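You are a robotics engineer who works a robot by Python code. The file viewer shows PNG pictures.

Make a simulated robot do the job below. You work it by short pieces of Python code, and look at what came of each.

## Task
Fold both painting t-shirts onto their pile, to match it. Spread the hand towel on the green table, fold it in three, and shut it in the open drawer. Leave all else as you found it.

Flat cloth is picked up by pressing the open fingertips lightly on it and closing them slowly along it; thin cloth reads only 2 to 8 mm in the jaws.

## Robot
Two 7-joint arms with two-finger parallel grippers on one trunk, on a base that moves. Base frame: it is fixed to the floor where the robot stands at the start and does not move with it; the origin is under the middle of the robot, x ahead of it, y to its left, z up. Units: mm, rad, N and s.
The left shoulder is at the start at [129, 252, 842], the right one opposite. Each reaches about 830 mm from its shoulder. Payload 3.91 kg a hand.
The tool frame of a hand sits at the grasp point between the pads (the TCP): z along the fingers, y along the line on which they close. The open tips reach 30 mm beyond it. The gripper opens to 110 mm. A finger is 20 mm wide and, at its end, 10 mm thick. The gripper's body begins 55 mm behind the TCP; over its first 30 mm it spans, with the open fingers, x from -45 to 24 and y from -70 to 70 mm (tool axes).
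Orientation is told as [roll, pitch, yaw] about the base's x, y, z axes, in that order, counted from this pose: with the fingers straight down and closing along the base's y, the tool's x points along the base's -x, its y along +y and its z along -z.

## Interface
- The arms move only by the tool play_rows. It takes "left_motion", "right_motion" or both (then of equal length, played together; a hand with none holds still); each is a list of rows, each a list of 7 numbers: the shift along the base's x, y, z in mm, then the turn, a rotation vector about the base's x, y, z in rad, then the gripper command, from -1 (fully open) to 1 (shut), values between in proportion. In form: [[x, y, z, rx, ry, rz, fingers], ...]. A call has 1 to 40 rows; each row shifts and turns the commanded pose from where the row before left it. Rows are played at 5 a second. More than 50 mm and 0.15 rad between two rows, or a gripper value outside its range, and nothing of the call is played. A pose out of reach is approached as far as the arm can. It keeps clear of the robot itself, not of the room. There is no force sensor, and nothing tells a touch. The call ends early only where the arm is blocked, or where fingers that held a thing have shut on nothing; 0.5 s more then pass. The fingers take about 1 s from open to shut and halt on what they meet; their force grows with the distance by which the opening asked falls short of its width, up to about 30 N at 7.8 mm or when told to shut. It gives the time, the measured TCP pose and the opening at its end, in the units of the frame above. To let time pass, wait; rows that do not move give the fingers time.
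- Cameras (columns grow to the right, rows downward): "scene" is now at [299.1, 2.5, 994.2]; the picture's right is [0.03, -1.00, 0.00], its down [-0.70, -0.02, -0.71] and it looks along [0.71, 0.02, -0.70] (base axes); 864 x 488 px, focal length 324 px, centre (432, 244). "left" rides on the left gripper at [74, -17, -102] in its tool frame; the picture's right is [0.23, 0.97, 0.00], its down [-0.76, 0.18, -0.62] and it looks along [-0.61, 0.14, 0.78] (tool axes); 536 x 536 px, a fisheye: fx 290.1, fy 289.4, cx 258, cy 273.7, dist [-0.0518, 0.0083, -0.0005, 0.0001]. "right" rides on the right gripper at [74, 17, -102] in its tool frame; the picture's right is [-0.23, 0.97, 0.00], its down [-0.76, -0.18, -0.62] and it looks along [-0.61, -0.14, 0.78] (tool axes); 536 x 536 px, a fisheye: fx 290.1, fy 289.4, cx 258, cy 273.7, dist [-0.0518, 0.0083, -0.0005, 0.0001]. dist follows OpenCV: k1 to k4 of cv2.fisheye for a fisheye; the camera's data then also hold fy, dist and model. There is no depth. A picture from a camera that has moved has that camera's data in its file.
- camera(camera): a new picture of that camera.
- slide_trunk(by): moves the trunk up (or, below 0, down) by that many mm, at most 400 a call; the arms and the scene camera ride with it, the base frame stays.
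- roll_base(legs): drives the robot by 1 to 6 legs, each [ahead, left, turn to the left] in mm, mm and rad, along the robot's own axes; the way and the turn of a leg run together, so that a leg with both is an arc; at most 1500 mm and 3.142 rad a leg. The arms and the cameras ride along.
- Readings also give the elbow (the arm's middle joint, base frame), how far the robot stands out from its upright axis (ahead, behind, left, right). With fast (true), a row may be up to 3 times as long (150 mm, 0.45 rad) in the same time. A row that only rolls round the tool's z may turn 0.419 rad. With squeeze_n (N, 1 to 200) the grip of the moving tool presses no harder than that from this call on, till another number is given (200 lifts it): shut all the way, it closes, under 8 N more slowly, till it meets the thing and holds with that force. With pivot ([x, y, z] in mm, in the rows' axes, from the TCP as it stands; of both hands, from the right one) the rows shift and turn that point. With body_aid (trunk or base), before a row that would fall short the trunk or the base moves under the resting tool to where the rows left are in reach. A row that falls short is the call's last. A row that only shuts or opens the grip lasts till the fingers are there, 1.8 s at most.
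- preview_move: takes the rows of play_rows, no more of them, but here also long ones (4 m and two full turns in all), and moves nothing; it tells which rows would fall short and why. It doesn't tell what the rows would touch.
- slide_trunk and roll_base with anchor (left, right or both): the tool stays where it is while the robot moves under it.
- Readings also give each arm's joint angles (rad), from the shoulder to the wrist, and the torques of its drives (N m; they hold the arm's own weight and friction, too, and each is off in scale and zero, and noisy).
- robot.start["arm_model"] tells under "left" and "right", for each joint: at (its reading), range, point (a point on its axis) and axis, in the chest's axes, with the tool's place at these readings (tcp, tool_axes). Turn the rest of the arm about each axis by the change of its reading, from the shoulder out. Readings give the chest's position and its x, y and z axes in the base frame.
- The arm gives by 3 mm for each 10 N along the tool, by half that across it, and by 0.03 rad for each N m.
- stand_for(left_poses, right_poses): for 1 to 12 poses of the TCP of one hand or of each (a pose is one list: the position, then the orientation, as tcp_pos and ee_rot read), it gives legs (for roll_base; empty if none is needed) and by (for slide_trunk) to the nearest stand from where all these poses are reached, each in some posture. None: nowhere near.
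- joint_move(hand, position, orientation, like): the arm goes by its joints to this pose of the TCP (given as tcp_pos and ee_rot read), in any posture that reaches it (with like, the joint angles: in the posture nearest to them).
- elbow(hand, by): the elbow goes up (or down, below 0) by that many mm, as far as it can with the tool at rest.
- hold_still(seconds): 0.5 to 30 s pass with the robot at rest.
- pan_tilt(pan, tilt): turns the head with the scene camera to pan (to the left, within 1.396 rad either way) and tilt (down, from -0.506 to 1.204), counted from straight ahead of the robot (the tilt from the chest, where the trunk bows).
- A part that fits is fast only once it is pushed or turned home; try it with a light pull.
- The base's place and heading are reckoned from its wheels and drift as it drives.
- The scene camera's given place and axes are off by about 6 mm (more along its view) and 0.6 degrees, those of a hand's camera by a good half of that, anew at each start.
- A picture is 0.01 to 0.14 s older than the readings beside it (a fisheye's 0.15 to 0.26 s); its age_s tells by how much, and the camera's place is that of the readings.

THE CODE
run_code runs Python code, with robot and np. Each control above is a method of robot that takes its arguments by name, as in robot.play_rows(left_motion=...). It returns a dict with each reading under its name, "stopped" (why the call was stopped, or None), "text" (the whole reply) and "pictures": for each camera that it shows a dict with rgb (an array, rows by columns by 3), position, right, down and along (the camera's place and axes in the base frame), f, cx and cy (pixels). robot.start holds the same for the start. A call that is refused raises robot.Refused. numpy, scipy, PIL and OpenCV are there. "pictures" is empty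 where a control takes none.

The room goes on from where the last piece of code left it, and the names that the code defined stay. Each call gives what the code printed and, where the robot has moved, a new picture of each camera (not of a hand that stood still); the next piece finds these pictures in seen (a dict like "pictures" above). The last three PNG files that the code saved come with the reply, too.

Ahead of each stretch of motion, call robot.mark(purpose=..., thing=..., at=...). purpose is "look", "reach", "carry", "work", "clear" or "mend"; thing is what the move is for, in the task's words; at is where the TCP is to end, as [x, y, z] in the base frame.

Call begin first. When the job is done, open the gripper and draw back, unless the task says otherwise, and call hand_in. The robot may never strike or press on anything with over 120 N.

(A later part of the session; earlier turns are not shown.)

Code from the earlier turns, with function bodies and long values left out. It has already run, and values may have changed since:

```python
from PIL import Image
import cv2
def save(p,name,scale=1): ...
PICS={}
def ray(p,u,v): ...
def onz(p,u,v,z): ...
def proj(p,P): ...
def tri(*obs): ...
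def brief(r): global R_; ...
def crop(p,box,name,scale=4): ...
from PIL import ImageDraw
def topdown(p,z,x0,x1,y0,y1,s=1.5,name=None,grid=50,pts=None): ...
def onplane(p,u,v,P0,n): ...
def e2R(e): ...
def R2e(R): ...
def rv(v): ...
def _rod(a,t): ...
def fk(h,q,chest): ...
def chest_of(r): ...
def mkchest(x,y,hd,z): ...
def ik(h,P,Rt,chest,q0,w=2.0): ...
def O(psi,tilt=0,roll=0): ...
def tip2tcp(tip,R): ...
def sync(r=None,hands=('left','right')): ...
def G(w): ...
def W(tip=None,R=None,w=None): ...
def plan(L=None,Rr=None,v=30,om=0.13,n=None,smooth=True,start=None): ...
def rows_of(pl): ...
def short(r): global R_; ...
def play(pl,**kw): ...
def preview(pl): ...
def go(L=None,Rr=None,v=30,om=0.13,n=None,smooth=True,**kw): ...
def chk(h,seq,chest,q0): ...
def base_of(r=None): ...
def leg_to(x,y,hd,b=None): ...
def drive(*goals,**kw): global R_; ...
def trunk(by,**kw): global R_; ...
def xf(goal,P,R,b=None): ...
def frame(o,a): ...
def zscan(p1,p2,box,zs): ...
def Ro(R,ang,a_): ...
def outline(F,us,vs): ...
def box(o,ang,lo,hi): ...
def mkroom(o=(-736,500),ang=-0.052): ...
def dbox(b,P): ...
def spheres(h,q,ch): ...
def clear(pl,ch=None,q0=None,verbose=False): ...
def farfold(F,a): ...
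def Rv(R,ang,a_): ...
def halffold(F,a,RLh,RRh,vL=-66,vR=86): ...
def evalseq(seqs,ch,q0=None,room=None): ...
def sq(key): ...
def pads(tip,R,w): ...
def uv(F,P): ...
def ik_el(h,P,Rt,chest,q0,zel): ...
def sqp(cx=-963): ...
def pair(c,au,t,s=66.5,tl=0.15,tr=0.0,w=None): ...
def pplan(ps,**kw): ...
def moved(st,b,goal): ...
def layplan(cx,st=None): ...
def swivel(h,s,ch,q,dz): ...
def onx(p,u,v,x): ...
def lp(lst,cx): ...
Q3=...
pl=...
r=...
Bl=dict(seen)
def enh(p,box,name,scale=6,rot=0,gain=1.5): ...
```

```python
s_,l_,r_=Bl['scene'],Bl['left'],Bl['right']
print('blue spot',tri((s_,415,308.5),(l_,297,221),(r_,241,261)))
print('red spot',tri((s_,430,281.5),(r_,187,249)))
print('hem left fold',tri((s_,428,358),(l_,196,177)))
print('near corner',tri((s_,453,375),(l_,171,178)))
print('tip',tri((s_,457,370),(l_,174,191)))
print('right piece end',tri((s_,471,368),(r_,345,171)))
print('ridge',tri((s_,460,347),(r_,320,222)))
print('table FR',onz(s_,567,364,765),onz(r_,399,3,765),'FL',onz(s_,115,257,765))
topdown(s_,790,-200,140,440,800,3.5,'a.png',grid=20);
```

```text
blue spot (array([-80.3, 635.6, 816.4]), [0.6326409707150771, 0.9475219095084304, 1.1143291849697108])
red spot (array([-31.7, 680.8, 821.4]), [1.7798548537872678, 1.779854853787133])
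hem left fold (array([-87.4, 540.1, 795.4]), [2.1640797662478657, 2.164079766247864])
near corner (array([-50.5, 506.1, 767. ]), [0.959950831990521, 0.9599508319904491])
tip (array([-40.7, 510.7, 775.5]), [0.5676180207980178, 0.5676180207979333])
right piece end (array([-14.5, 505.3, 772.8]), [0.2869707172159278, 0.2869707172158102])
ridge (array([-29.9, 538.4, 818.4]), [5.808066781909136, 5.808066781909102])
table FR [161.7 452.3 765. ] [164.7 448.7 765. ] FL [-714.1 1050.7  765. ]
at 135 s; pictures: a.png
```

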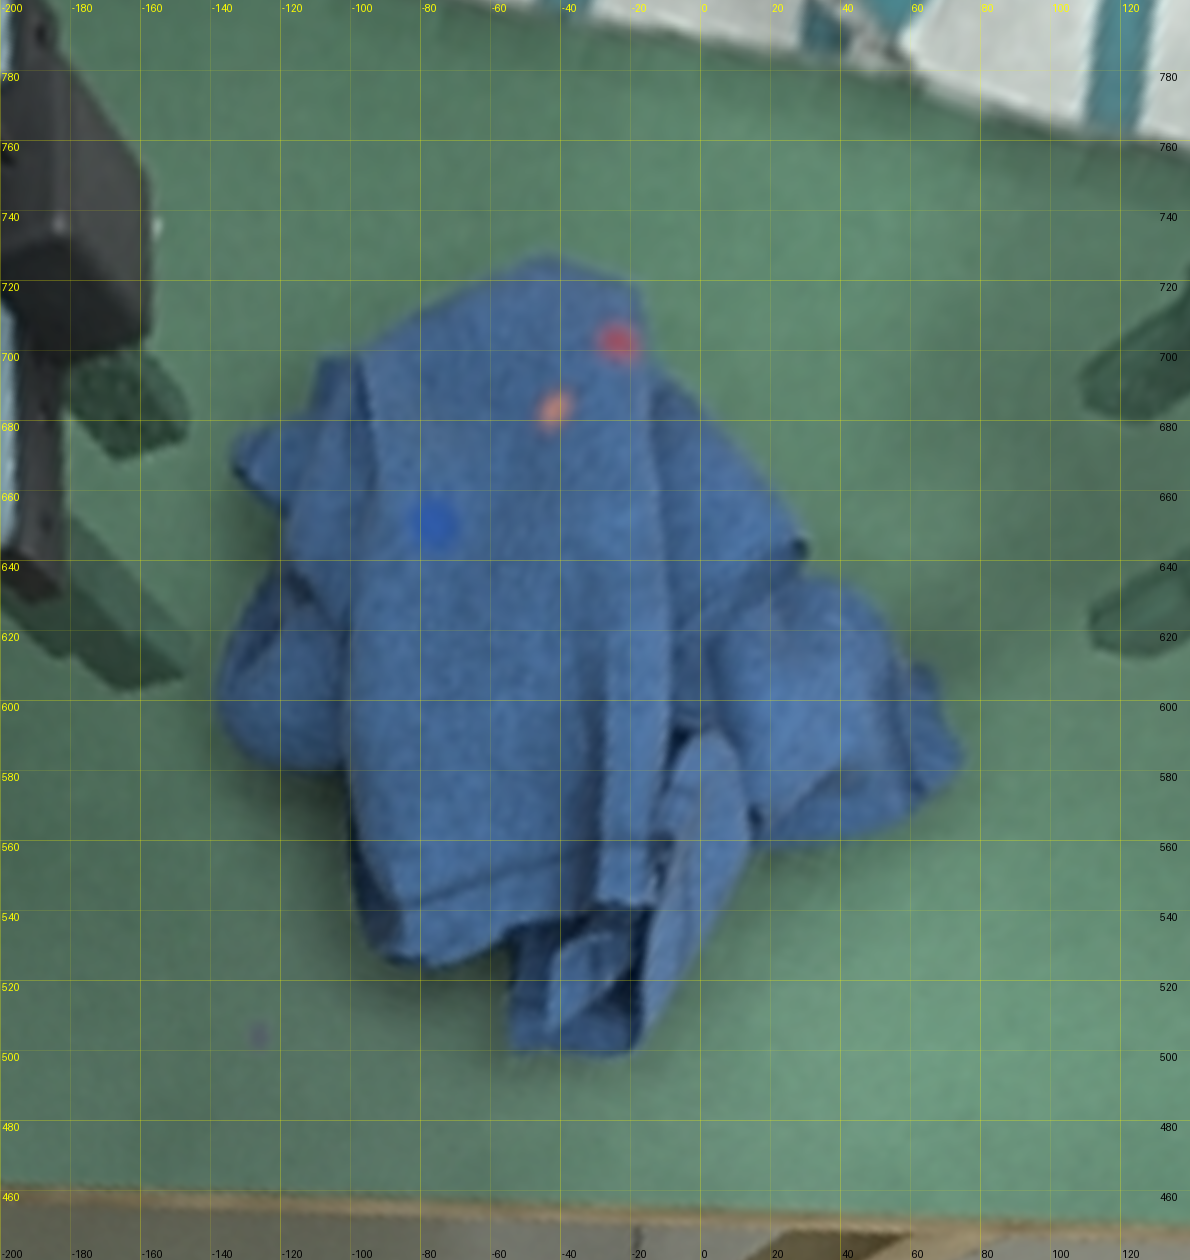

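```python
robot.mark(purpose="reach",thing="blue painting t-shirt",at=[-30,470,850])
pl=plan(None,[W([40,520,875],O(2.5,0.4),70),W([-30,485,822],O(1.75,0.45),90)],v=25)
clear(pl); r=preview(pl)
if 'every row is in reach' in r['text']:
    play(pl)
    Bf=dict(right=robot.camera(camera='right')['pictures']['right'])
    enh(Bf['right'],(150,110,370,330),'a.png',6)
```

```text
left ik err 0.0 end q [0.97, 0.24, -0.8, 1.87, 0.92, -1.69, -0.44] elbow [-488.  437.  954.] {}
right ik err 0.0 end q [0.29, 0.47, -0.67, 2.43, 0.1, -1.7, 0.61] elbow [198. 200. 900.] {}
arm-arm (115, 'body', 'body', 10)
preview(11 rows): every row is in reach
t=138.1
  left tip [-160.3  590.1  890.2] open 43.6 err [-0.3 -0.1  0.2] rot 0.006 elbow [-489.  437.  955.] q [0.97, 0.24, -0.8, 1.87, 0.91, -1.69, -0.44]
  right tip [-28.5 484.6 822.4] open 89.8 err [ 1.6 -0.4  0.4] rot 0.007 elbow [205. 203. 904.] q [0.3, 0.5, -0.68, 2.44, 0.12, -1.69, 0.64] 
  base [-192.9, 168.8, 1.525] chest [-190.9, 189.2, 1212.2] right joints allow a turn about the tool's z of: [1.396, -5.236]
at 138 s; pictures: scene, right, a.png
```

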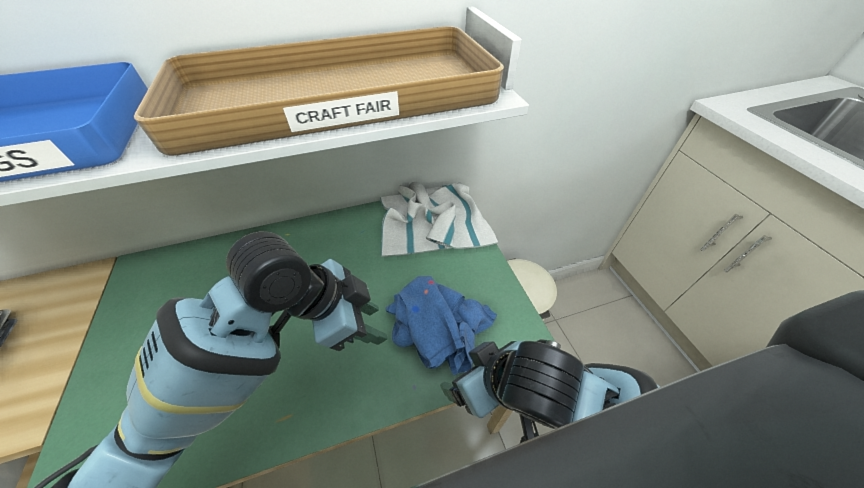

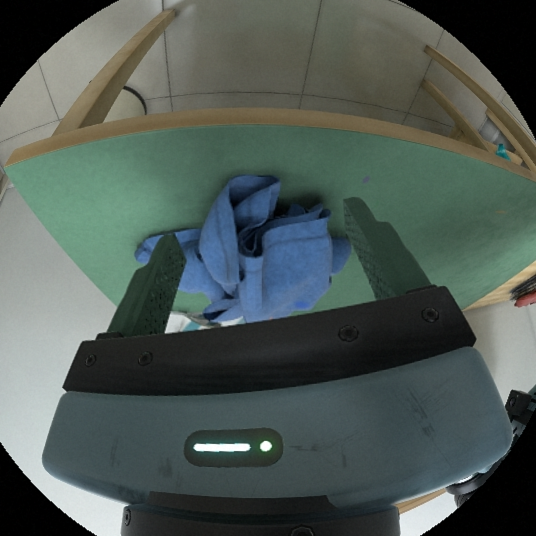

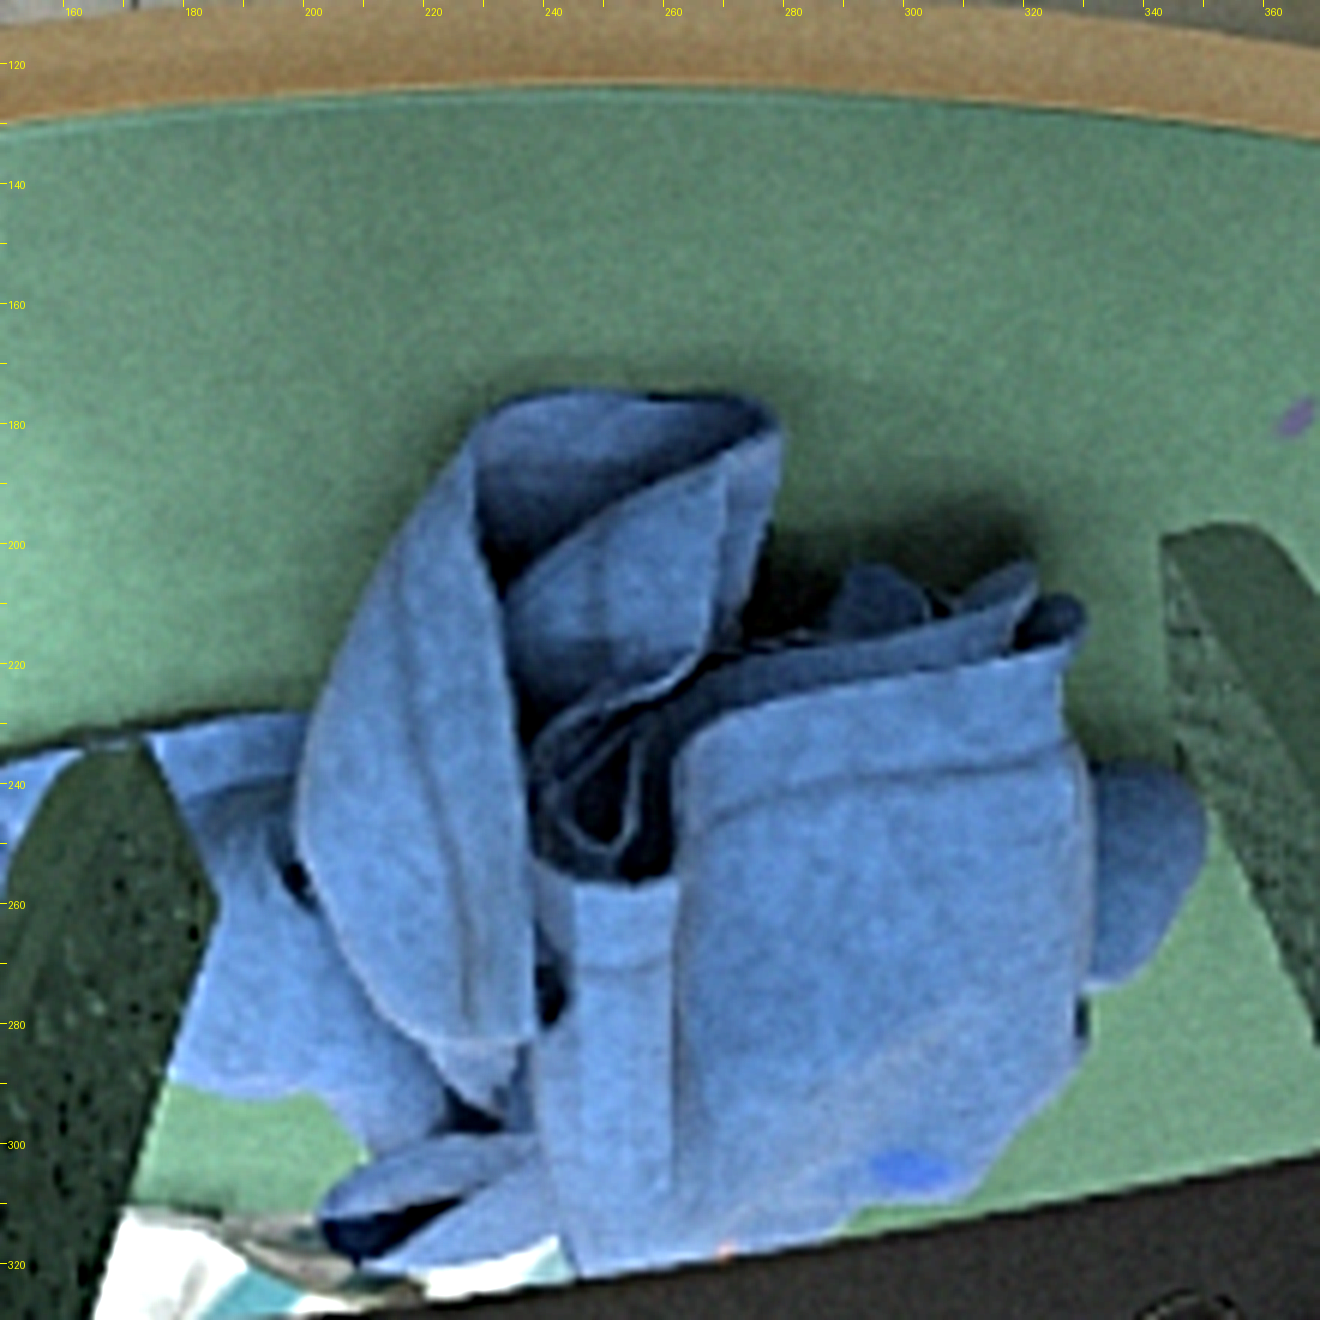

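```python
f_=Bf['right']; PICS['Bf']=Bf
pts={'tip':[(s_,457.3,370),(f_,270,184),(l_,174,191)],
'elbow of hem':[(s_,453.7,358),(f_,268,218)],
'seam end':[(s_,464,356),(f_,233,210)],
'cuff cornerL':[(s_,453.5,375),(f_,279,180),(l_,171,178)],
'cuff front R':[(s_,471,367),(f_,228,184),(r_,345,171)],
'cuff top':[(s_,463,322),(f_,230,283)],
'ridge L':[(s_,456,348),(f_,262,256)],
'ridge R':[(s_,463,346),(f_,245,257)],
'left fold':[(s_,431,365),(f_,326,218)]}
for k,v in pts.items(): print(k,tri(*v))
enh(f_,(210,165,300,265),'a.png',11,gain=1.9)
enh(s_,(440,330,485,382),'b.png',18,gain=1.7)
```

```text
tip (array([-39.7, 509.5, 771.6]), [1.6333338774603072, 3.9403208485080197, 2.8806156283640014])
elbow of hem (array([-38.9, 531.4, 780.7]), [0.2846728610257461, 0.28467286102569955])
seam end (array([-14.7, 533.2, 767.4]), [1.6755829926806243, 1.6755829926805539])
cuff cornerL (array([-49. , 506.1, 766.1]), [0.7801793033743394, 0.8437222348266977, 1.4433872694481666])
cuff front R (array([-13.7, 505.2, 770.9]), [2.5387003382053894, 3.1292869952031115, 1.7901377558817237])
cuff top (array([ -2. , 580.6, 807.9]), [1.3714117251580262, 1.3714117251580238])
ridge L (array([-32.3, 537.5, 808.6]), [1.4455847458411952, 1.4455847458411377])
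ridge R (array([-19.6, 536.1, 809. ]), [0.6932829284722184, 0.693282928472312])
left fold (array([-83.3, 532.8, 783.6]), [0.733198478723394, 0.7331984787233938])
at 138 s; pictures: a.png, b.png
```

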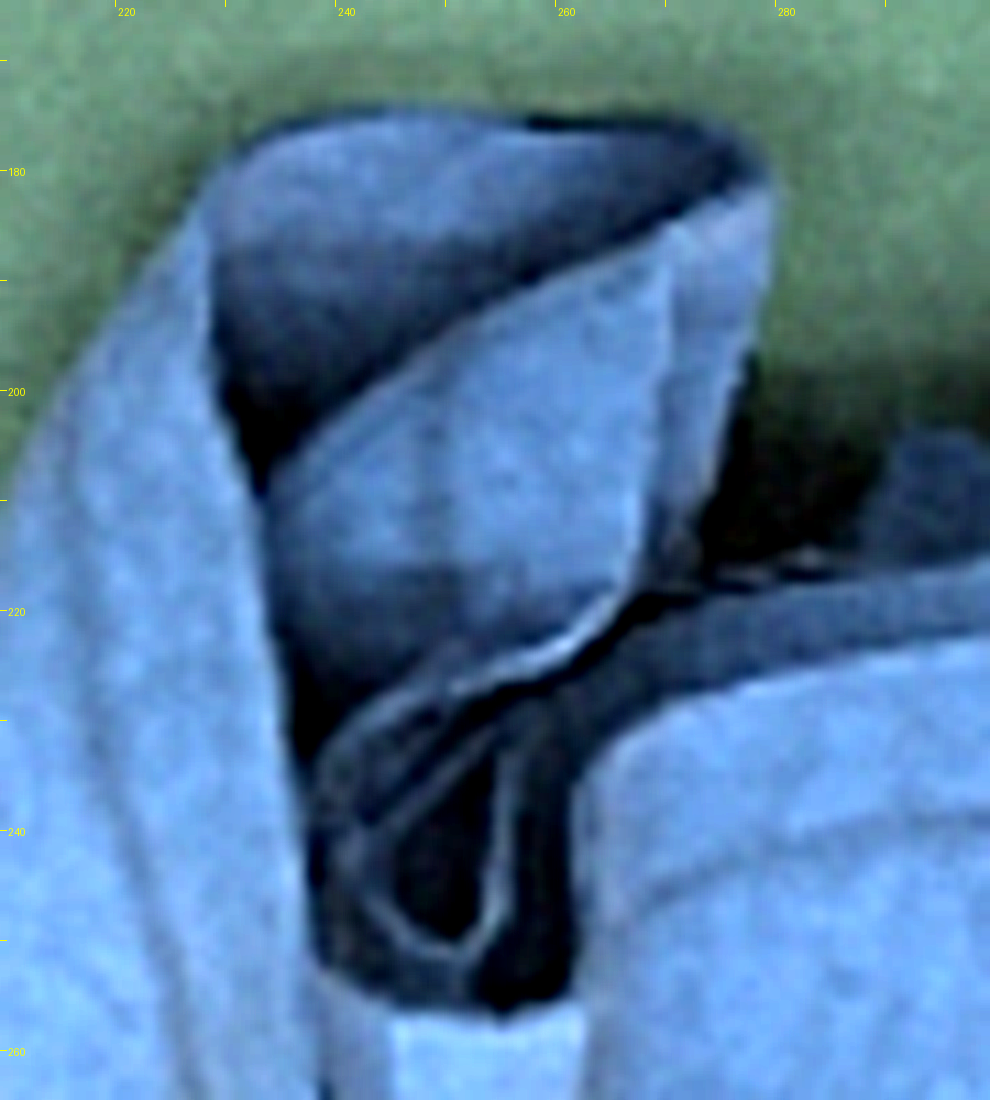

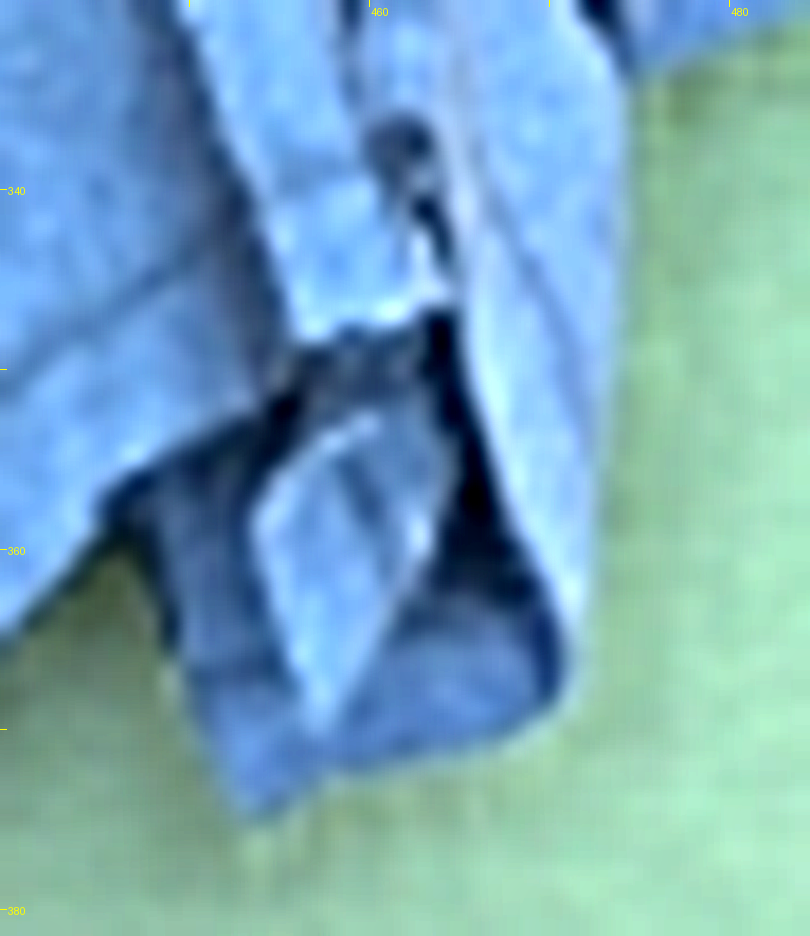

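```python
robot.mark(purpose="reach",thing="blue painting t-shirt",at=[-33,513,802])
Rg=O(1.6,0.3)
pl=plan(None,[W([-33,508,797],Rg,28),W([-33.5,517,783],Rg)],v=[14,8])
clear(pl); r=preview(pl)
if 'every row is in reach' in r['text']:
    play(pl)
    Bg=dict(right=robot.camera(camera='right')['pictures']['right'])
    enh(Bg['right'],(190,150,330,290),'a.png',8,gain=1.8)
```

```text
left ik err 0.0 end q [0.97, 0.24, -0.8, 1.87, 0.91, -1.69, -0.44] elbow [-489.  437.  955.] {}
right ik err 0.0 end q [0.4, 0.36, -0.65, 2.19, 0.16, -1.77, 0.68] elbow [164. 237. 890.] {}
arm-arm (94, 'body', 'body', 2)
preview(6 rows): every row is in reach
t=139.7
  left tip [-160.3  590.1  890.1] open 43.6 err [-0.3 -0.1  0.1] rot 0.006 elbow [-489.  437.  955.] q [0.97, 0.24, -0.8, 1.87, 0.91, -1.69, -0.44]
  right tip [-32.7 516.4 783.3] open 28.1 err [ 0.7 -0.7  0.2] rot 0.005 elbow [164. 235. 890.] q [0.39, 0.36, -0.65, 2.2, 0.15, -1.77, 0.68] 
  base [-192.9, 168.8, 1.525] chest [-190.8, 189.3, 1212.1] right joints allow a turn about the tool's z of: [1.396, -5.236]
at 140 s; pictures: scene, right, a.png
```

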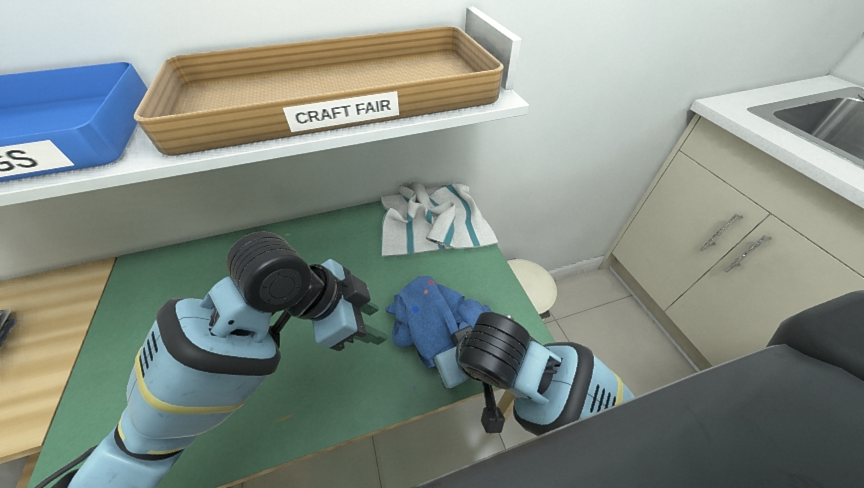

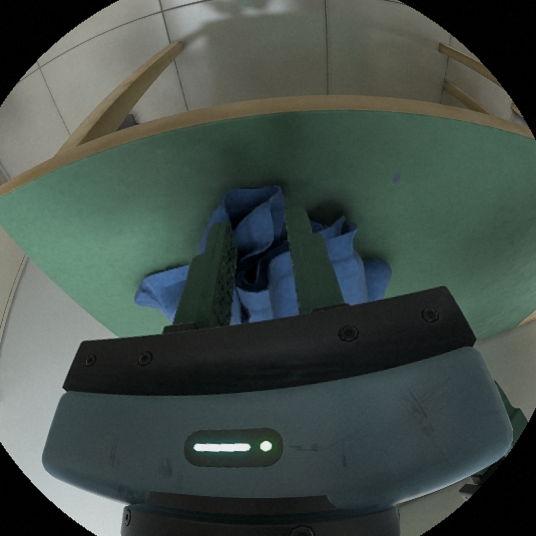

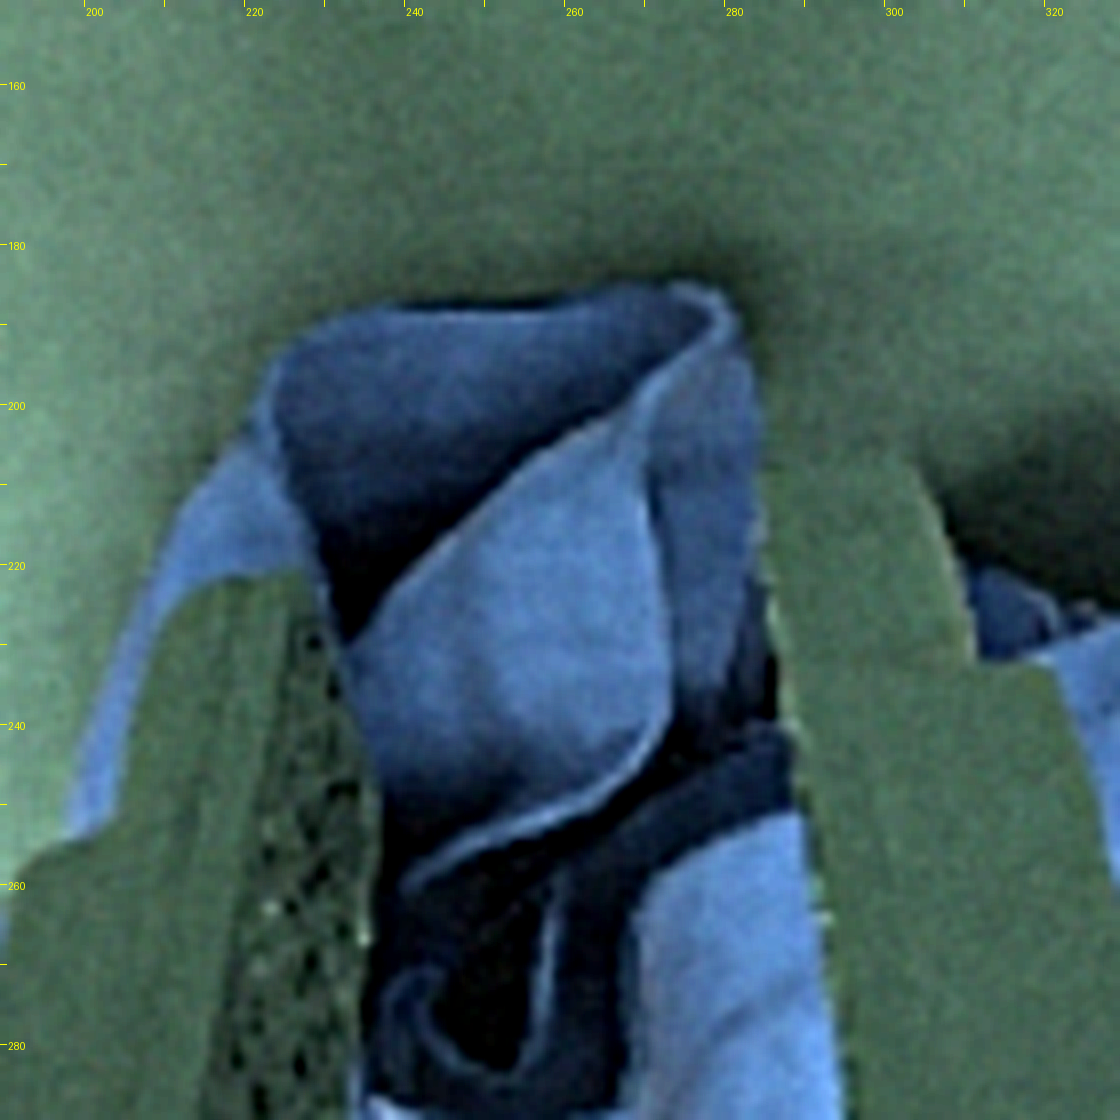

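```python
g_=Bg['right']
for k,v in {'tip':[(f_,270,186),(g_,270,202),(l_,174,191)],'elbow':[(f_,267,218),(g_,272,240),(s_,453.7,358)],'cuffcorner':[(f_,279,180),(g_,280,189),(l_,171,179)],'seam':[(f_,234,208),(g_,233,229)],'far':[(f_,240,234),(g_,240,259)]}.items():
    print(k,tri(*v),tri(*v[:2])[0])
for z in (772,775,778):
    print(z,[np.round(proj(g_,q)) for q in pads([-34,525,z],Rg,28)])
print('now',[np.round(proj(g_,q)) for q in pads([-32.7,516.4,783.3],Rg,28)])
```

```text
tip (array([-40.1, 509. , 772.3]), [2.552945025700325, 0.5565107183970844, 2.900688534891225]) [-41.1 511.5 768.1]
elbow (array([-38.1, 531.7, 779.8]), [0.5766064106867188, 0.7201370036065643, 0.8421059044734577]) [-37.7 527.1 783.6]
cuffcorner (array([-48. , 505.6, 766.5]), [0.5162004484472872, 0.8479454435686524, 0.950761574338201]) [-47.3 502.1 770.9]
seam (array([-14.6, 530.2, 767.7]), [1.0186692046189345, 1.018669204619015]) [-14.6 530.2 767.7]
far (array([-17.6, 533.2, 789.7]), [1.5510574689063488, 1.5510574689061534]) [-17.6 533.2 789.7]
772 [array([244., 243.]), array([235., 214.]), array([290., 234.]), array([284., 204.])]
775 [array([244., 247.]), array([235., 218.]), array([291., 238.]), array([284., 208.])]
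778 [array([244., 251.]), array([235., 222.]), array([291., 242.]), array([285., 211.])]
now [array([239., 249.]), array([228., 218.]), array([289., 239.]), array([282., 207.])]
at 140 s; pictures: none, as the robot has not moved
```

```python
r=go(None,[W([-33.5,524,775]),W(w=14),W(w=0),W()],n=[2,2,1,1],smooth=False)
if r['right_opening']>0.8:
    robot.mark(purpose="work",thing="blue painting t-shirt",at=[-35,520,900])
    r=go(None,[W([-36,512,810]),W([-40,520,880])],v=[12,20])
```

```text
t=142.0
  left tip [-160.3  590.1  890. ] open 43.6 err [-0.3 -0.1 -0. ] rot 0.006 elbow [-489.  437.  955.] q [0.97, 0.24, -0.8, 1.87, 0.91, -1.69, -0.44]
  right tip [-32.5 523.9 774.6] open 1.3 err [ 0.9 -0.2 -0.5] rot 0.005 elbow [163. 237. 890.] q [0.4, 0.36, -0.65, 2.16, 0.15, -1.74, 0.67] 
  base [-192.9, 168.8, 1.525] chest [-190.8, 189.3, 1212.1] right joints allow a turn about the tool's z of: [1.396, -5.236]
t=144.1
  left tip [-160.5  589.4  889.5] open 43.6 err [-0.5 -0.7 -0.5] rot 0.005 elbow [-489.  437.  955.] q [0.97, 0.24, -0.8, 1.87, 0.91, -1.69, -0.44]
  right tip [-39.1 519.4 879.8] open 1.3 err [ 0.7 -0.7 -0.3] rot 0.006 elbow [207. 340. 941.] q [0.78, 0.5, -0.85, 2.36, 0.5, -2.01, 1.03] 
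  base [-192.9, 168.8, 1.525] chest [-191.0, 189.2, 1212.1] right joints allow a turn about the tool's z of: [1.92, -5.236]
at 144 s; pictures: scene, right
```

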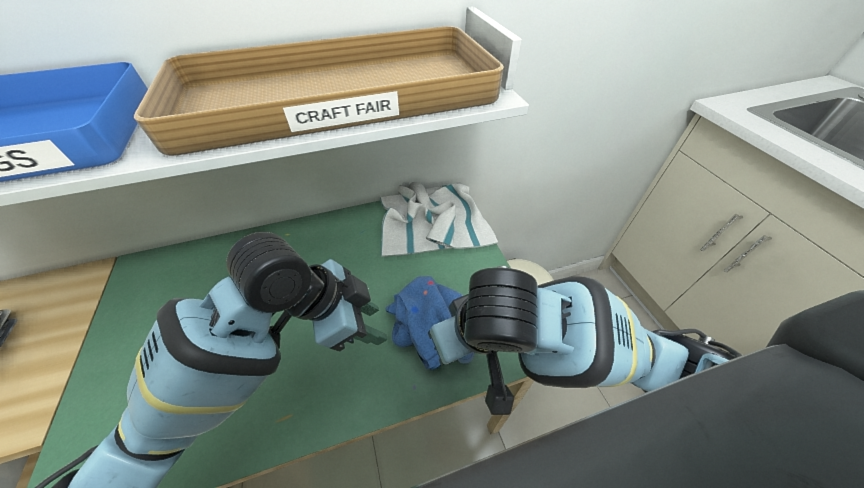

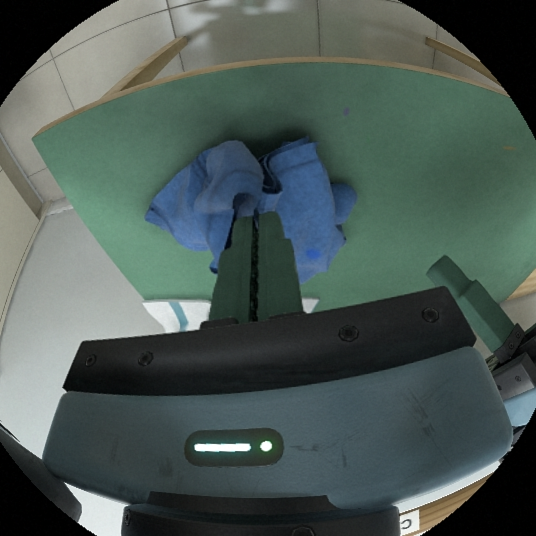

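```python
def cams(*ks): return {k:robot.camera(camera=k)['pictures'][k] for k in (ks or ('scene','left','right'))}
K=cams()
enh(K['right'],(140,120,370,300),'a.png',6,gain=1.7)
enh(K['left'],(140,120,400,340),'b.png',5,gain=1.6)
```

```text
at 145 s; pictures: a.png, b.png
```

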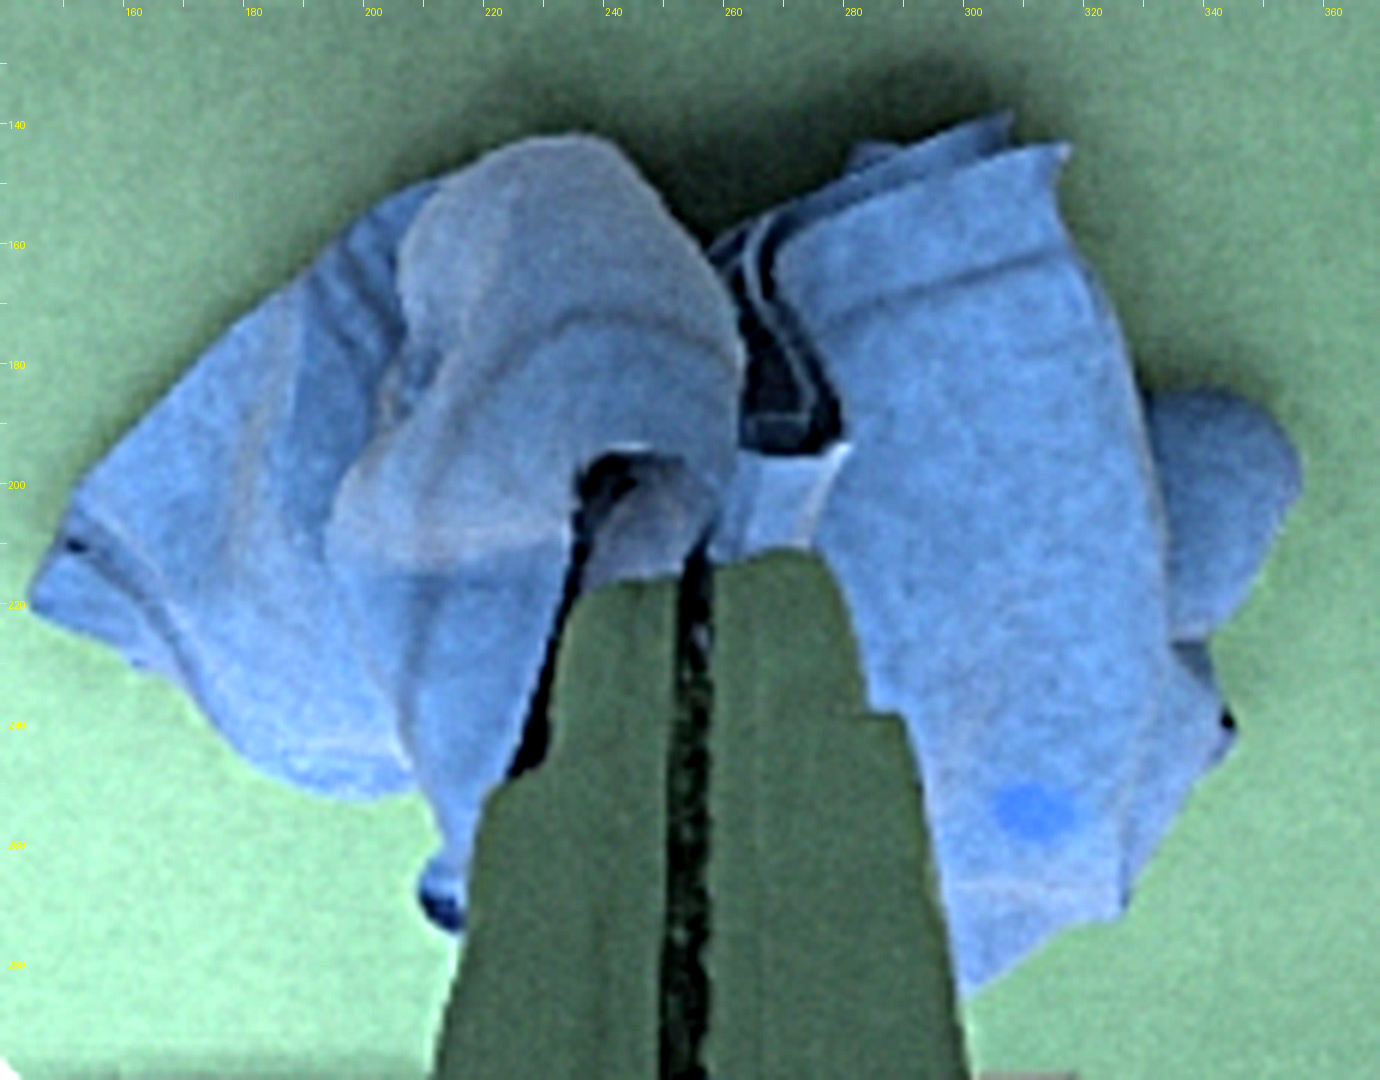

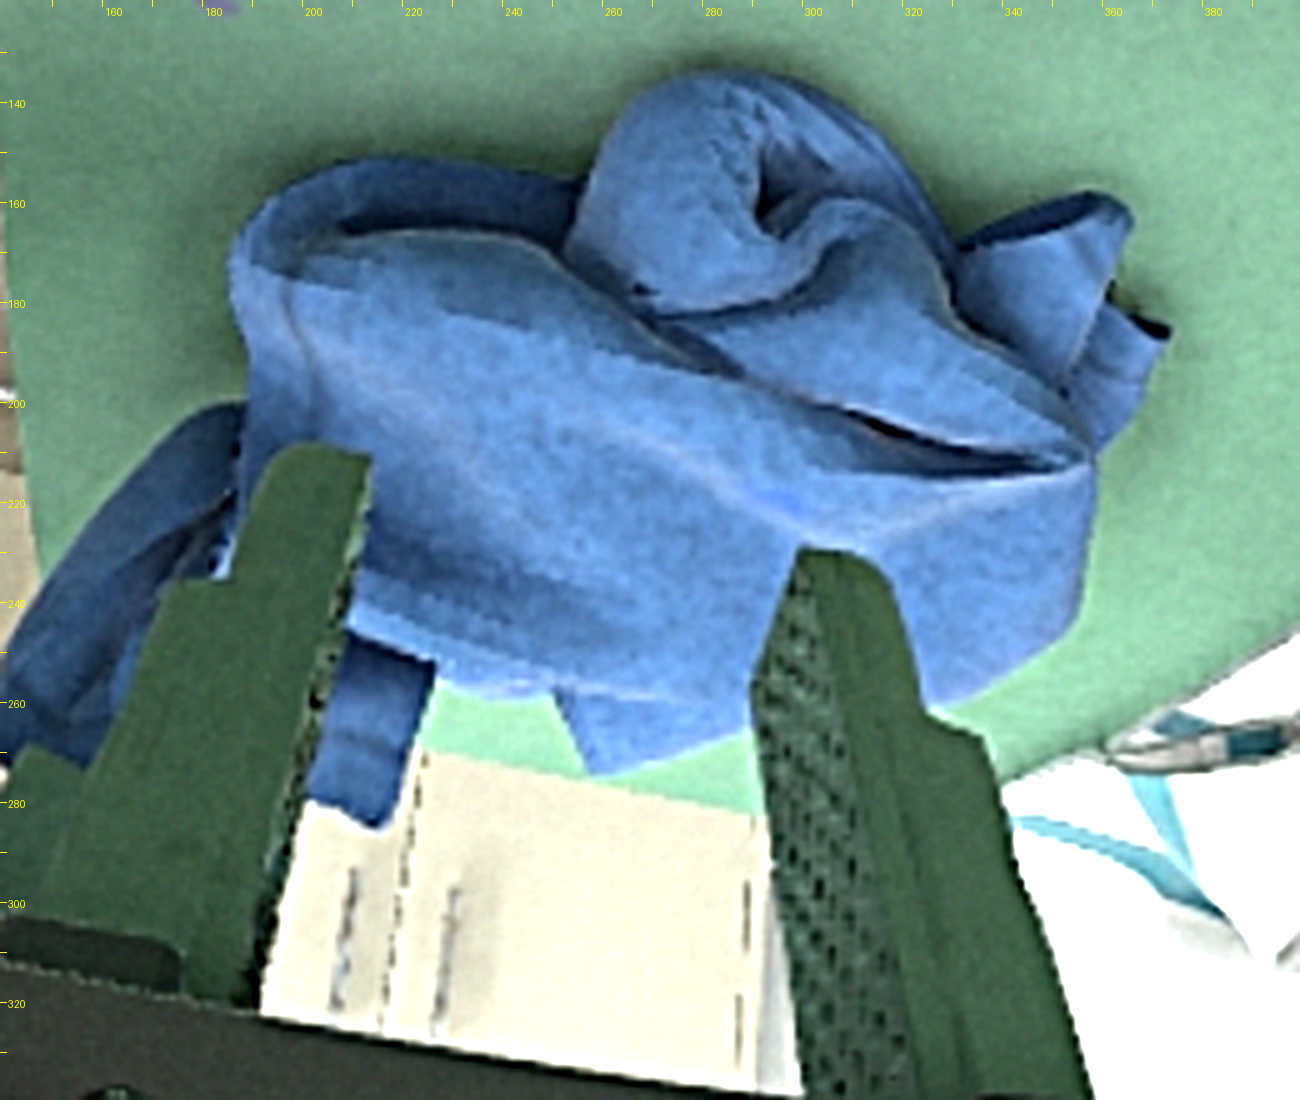

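```python
robot.mark(purpose="work",thing="blue painting t-shirt",at=[-100,560,1320])
pl=plan([W([-230,560,900],O(0,0.6),60),W([-300,540,905],O(0,0.8),70),W()],[W([-60,550,1000],O(2.0,0.6)),W([-90,570,1170],O(2.4,0.9)),W([-120,570,1320],O(2.6,1.05))],v=28)
clear(pl); r=preview(pl)
if 'every row is in reach' in r['text']:
    play(pl); r=robot.pan_tilt(pan=-0.1,tilt=0.8); short(r)
```

```text
left ik err 0.0 end q [0.52, 0.65, -0.34, 2.17, 1.34, -1.44, -0.75] elbow [-632.  311.  946.] {}
right ik err 12.4 end q [1.63, 0.29, -0.3, 2.16, 1.37, -1.81, 0.41] elbow [ 163.  508. 1147.] {}
arm-arm (75, 'body', 'body', 0)
preview(18 rows): right hand would fall short: row 5, 7 (row 5: joint 4 at its end (1 is at the shoulder); short by 12.0 mm and 0.052 rad; another posture of the arm reaches the last pose; with body_aid the robot looks for a place from which the rows are in reach)
at 145 s; pictures: scene
```

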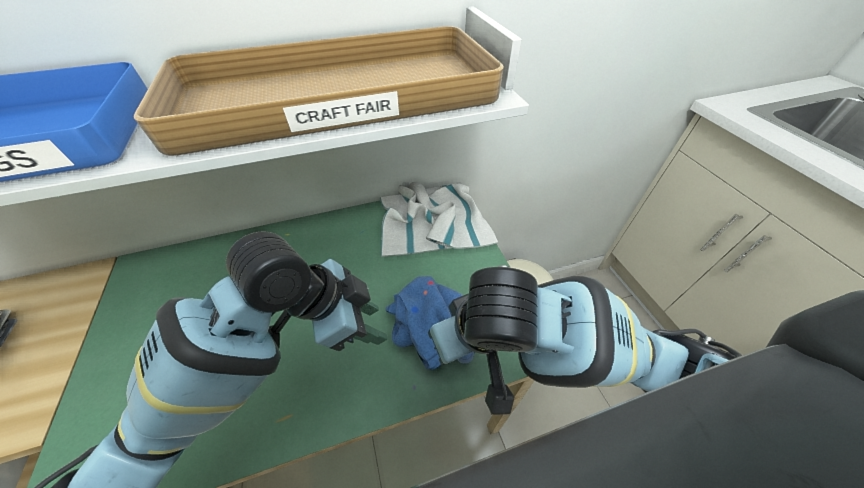

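```python
pl=plan([W([-230,560,900],O(0,0.6),60),W([-300,540,905],O(0,0.8),70),W()],[W([-60,585,1000],O(2.2,0.55)),W([-90,590,1170],O(2.6,0.9)),W([-120,580,1320],O(2.7,1.05))],v=28)
clear(pl); r=preview(pl)
if 'every row is in reach' in r['text']:
    play(pl); r=robot.pan_tilt(pan=-0.1,tilt=0.8); short(r)
```

```text
left ik err 0.0 end q [0.52, 0.65, -0.34, 2.17, 1.34, -1.44, -0.75] elbow [-632.  311.  946.] {}
right ik err 0.0 end q [1.63, 0.34, -0.32, 2.08, 1.47, -1.72, 0.29] elbow [ 179.  503. 1148.] {}
arm-arm (73, 'body', 'body', 0)
preview(18 rows): every row is in reach
t=148.7
  left tip [-300.3  539.8  904.3] open 68.6 err [-0.3 -0.2 -0.7] rot 0.003 elbow [-633.  312.  947.] q [0.53, 0.66, -0.35, 2.17, 1.34, -1.44, -0.75]
  right tip [-119.7  579.5 1320.1] open 1.3 err [ 0.3 -0.6  0.1] rot 0.003 elbow [ 215.  490. 1166.] q [1.68, 0.47, -0.43, 2.08, 1.54, -1.57, 0.3] 
  base [-192.9, 168.8, 1.525] chest [-191.0, 189.5, 1211.7] left joints allow a turn about the tool's z of: [2.269, -3.84] right joints allow a turn about the tool's z of: [2.618, -3.142]
t=149.8
  left tip [-300.3  539.8  904.5] open 68.6 err [-0.3 -0.2 -0.5] rot 0.003 elbow [-633.  312.  947.] q [0.53, 0.66, -0.35, 2.17, 1.34, -1.44, -0.75]
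  right tip [-119.5  579.6 1319.8] open 1.3 err [ 0.5 -0.5 -0.3] rot 0.006 elbow [ 215.  490. 1166.] q [1.68, 0.47, -0.43, 2.09, 1.54, -1.57, 0.3] 
  base [-192.9, 168.8, 1.525] chest [-190.8, 189.5, 1211.7]
at 150 s; pictures: scene, right, left
```

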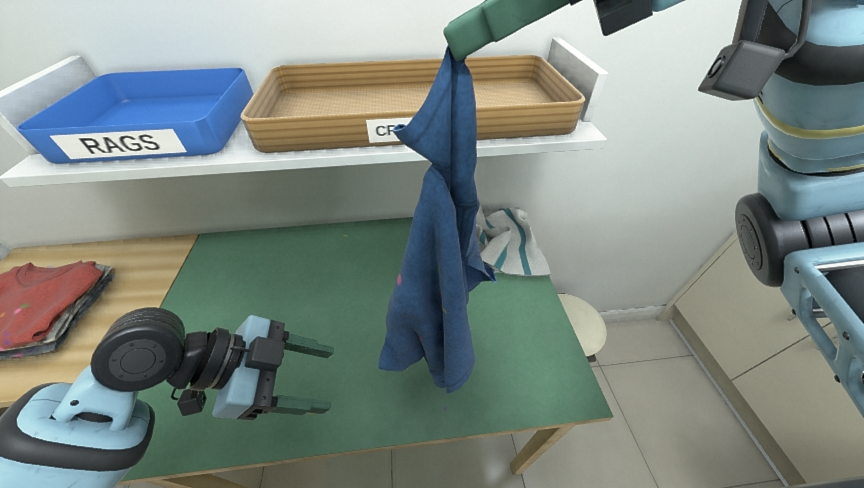

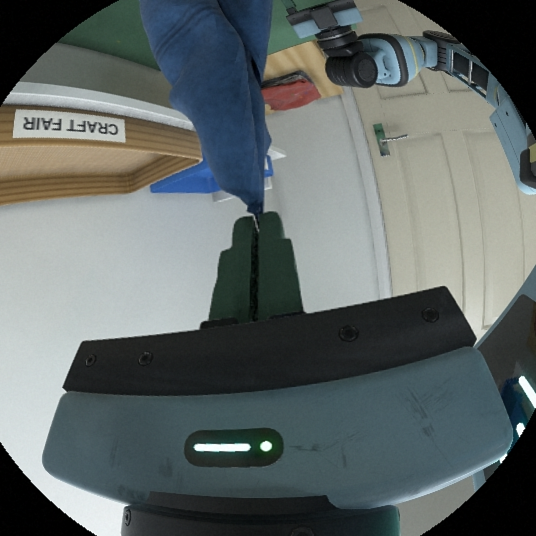

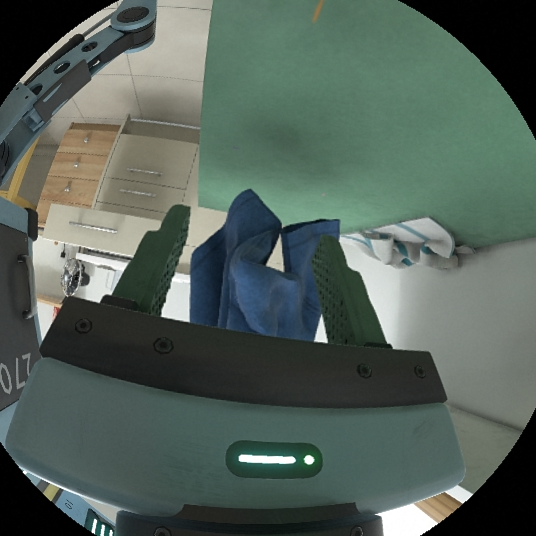

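```python
K=cams(); 
enh(K['scene'],(360,140,520,410),'a.png',5,gain=2.2)
enh(K['left'],(170,170,360,350),'b.png',6,gain=2.0)
```

```text
at 153 s; pictures: a.png, b.png
```

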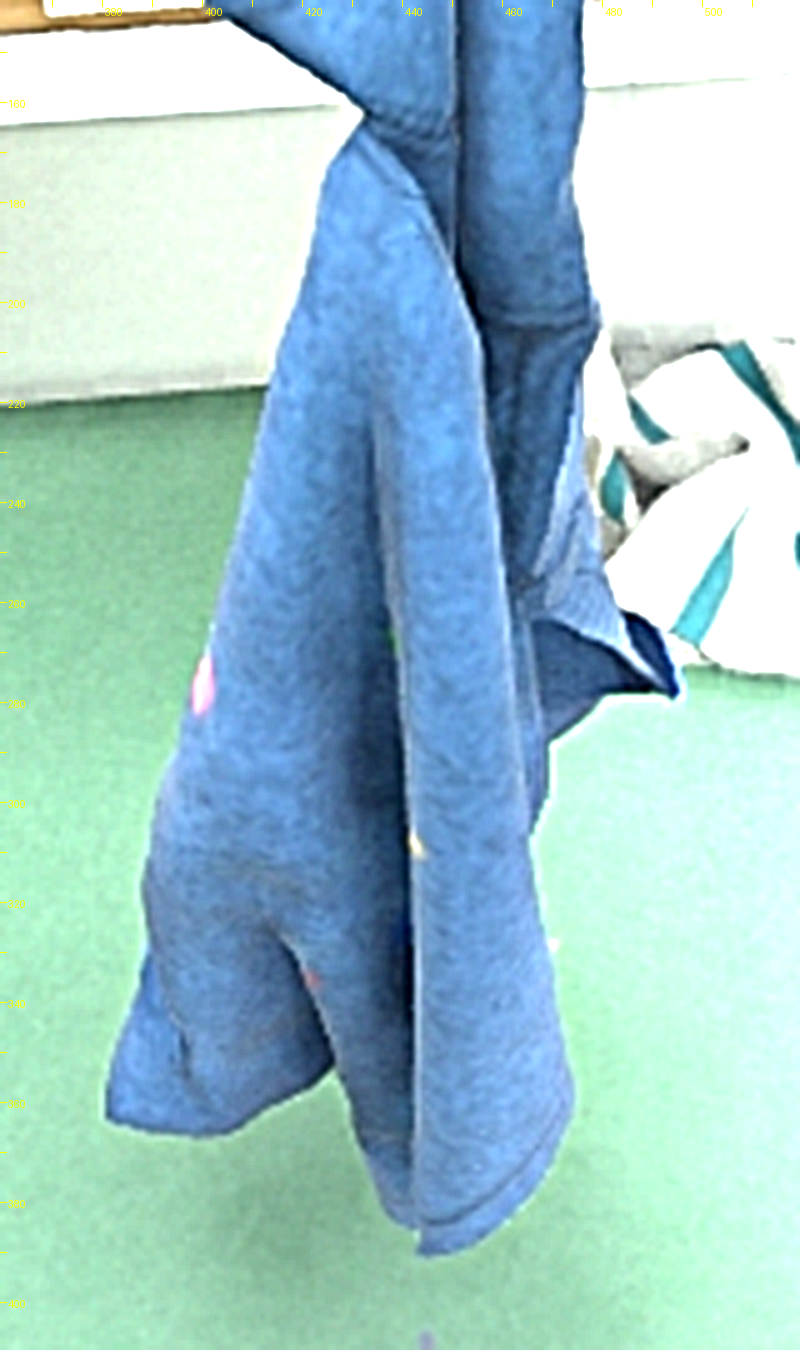

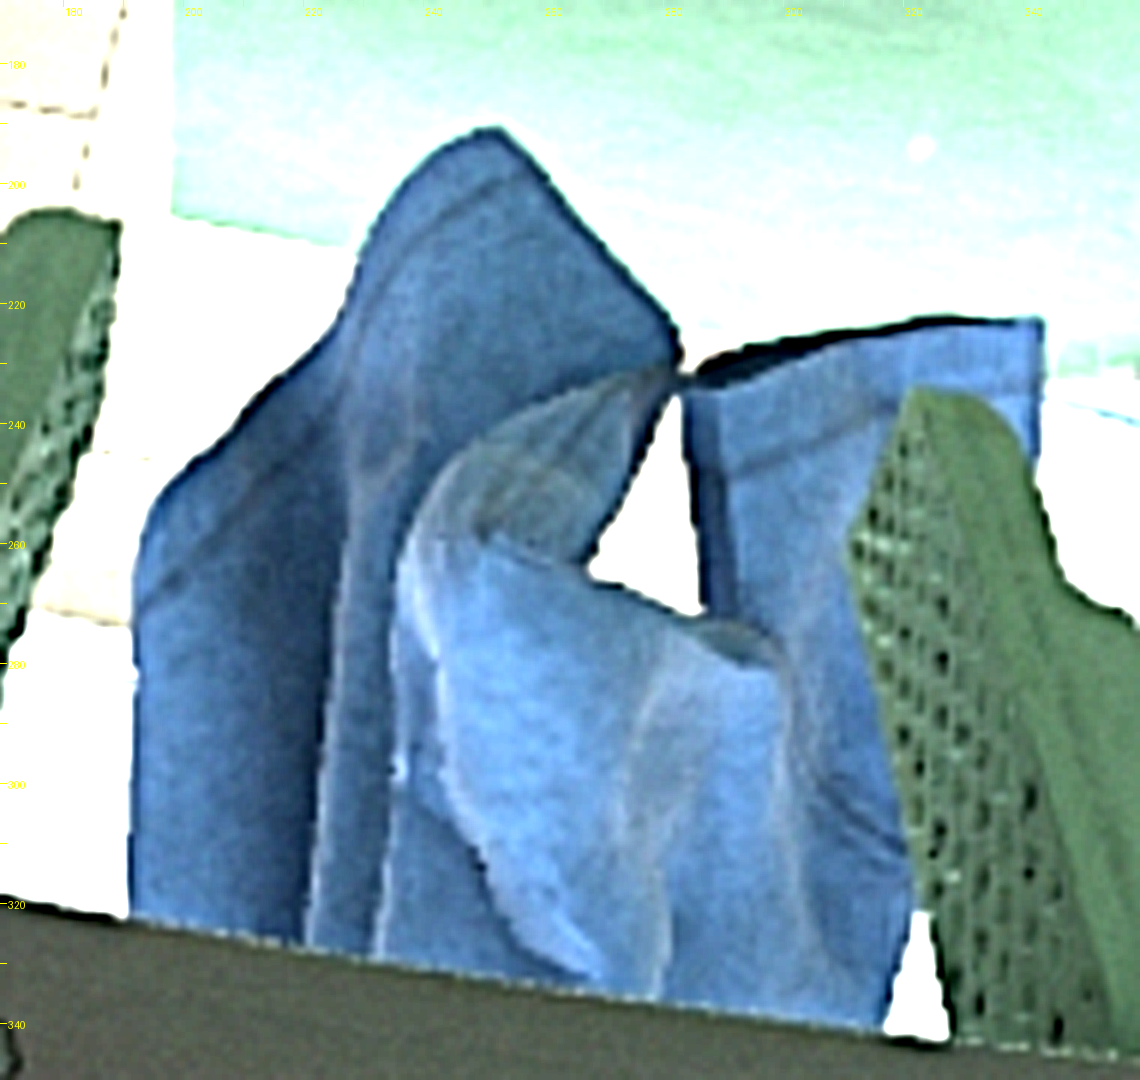

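```python
K=cams(); s_,l_=K['scene'],K['left']
c1=tri((s_,381,362),(l_,251,191)); print('corner',c1)
print('hem bend',tri((s_,403,366),(l_,233,207)),tri((s_,425,354),(l_,226,222)))
print('seam bend',tri((s_,389,330),(l_,282,229)))
print('hem low front',tri((s_,443,390),(l_,195,253)))
print('cuff',tri((s_,494,278),(l_,343,223)))
enh(s_,(370,290,450,380),'a.png',10,gain=2.2)
```

```text
corner (array([-225.6,  552.4,  860.5]), [16.365928677126163, 16.36592867712623])
hem bend (array([-190.5,  540.1,  864.6]), [14.979429682718417, 14.979429682718497]) (array([-154.1,  542.8,  873.7]), [22.120573219092655, 22.12057321909261])
seam bend (array([-205.3,  590. ,  884. ]), [20.69433148875789, 20.694331488757904])
hem low front (array([-133.9,  496.6,  898.6]), [0.5116375023868861, 0.5116375023869673])
cuff (array([ 41.2, 755.9, 772.2]), [19.077530638129176, 19.077530638129282])
at 154 s; pictures: a.png
```

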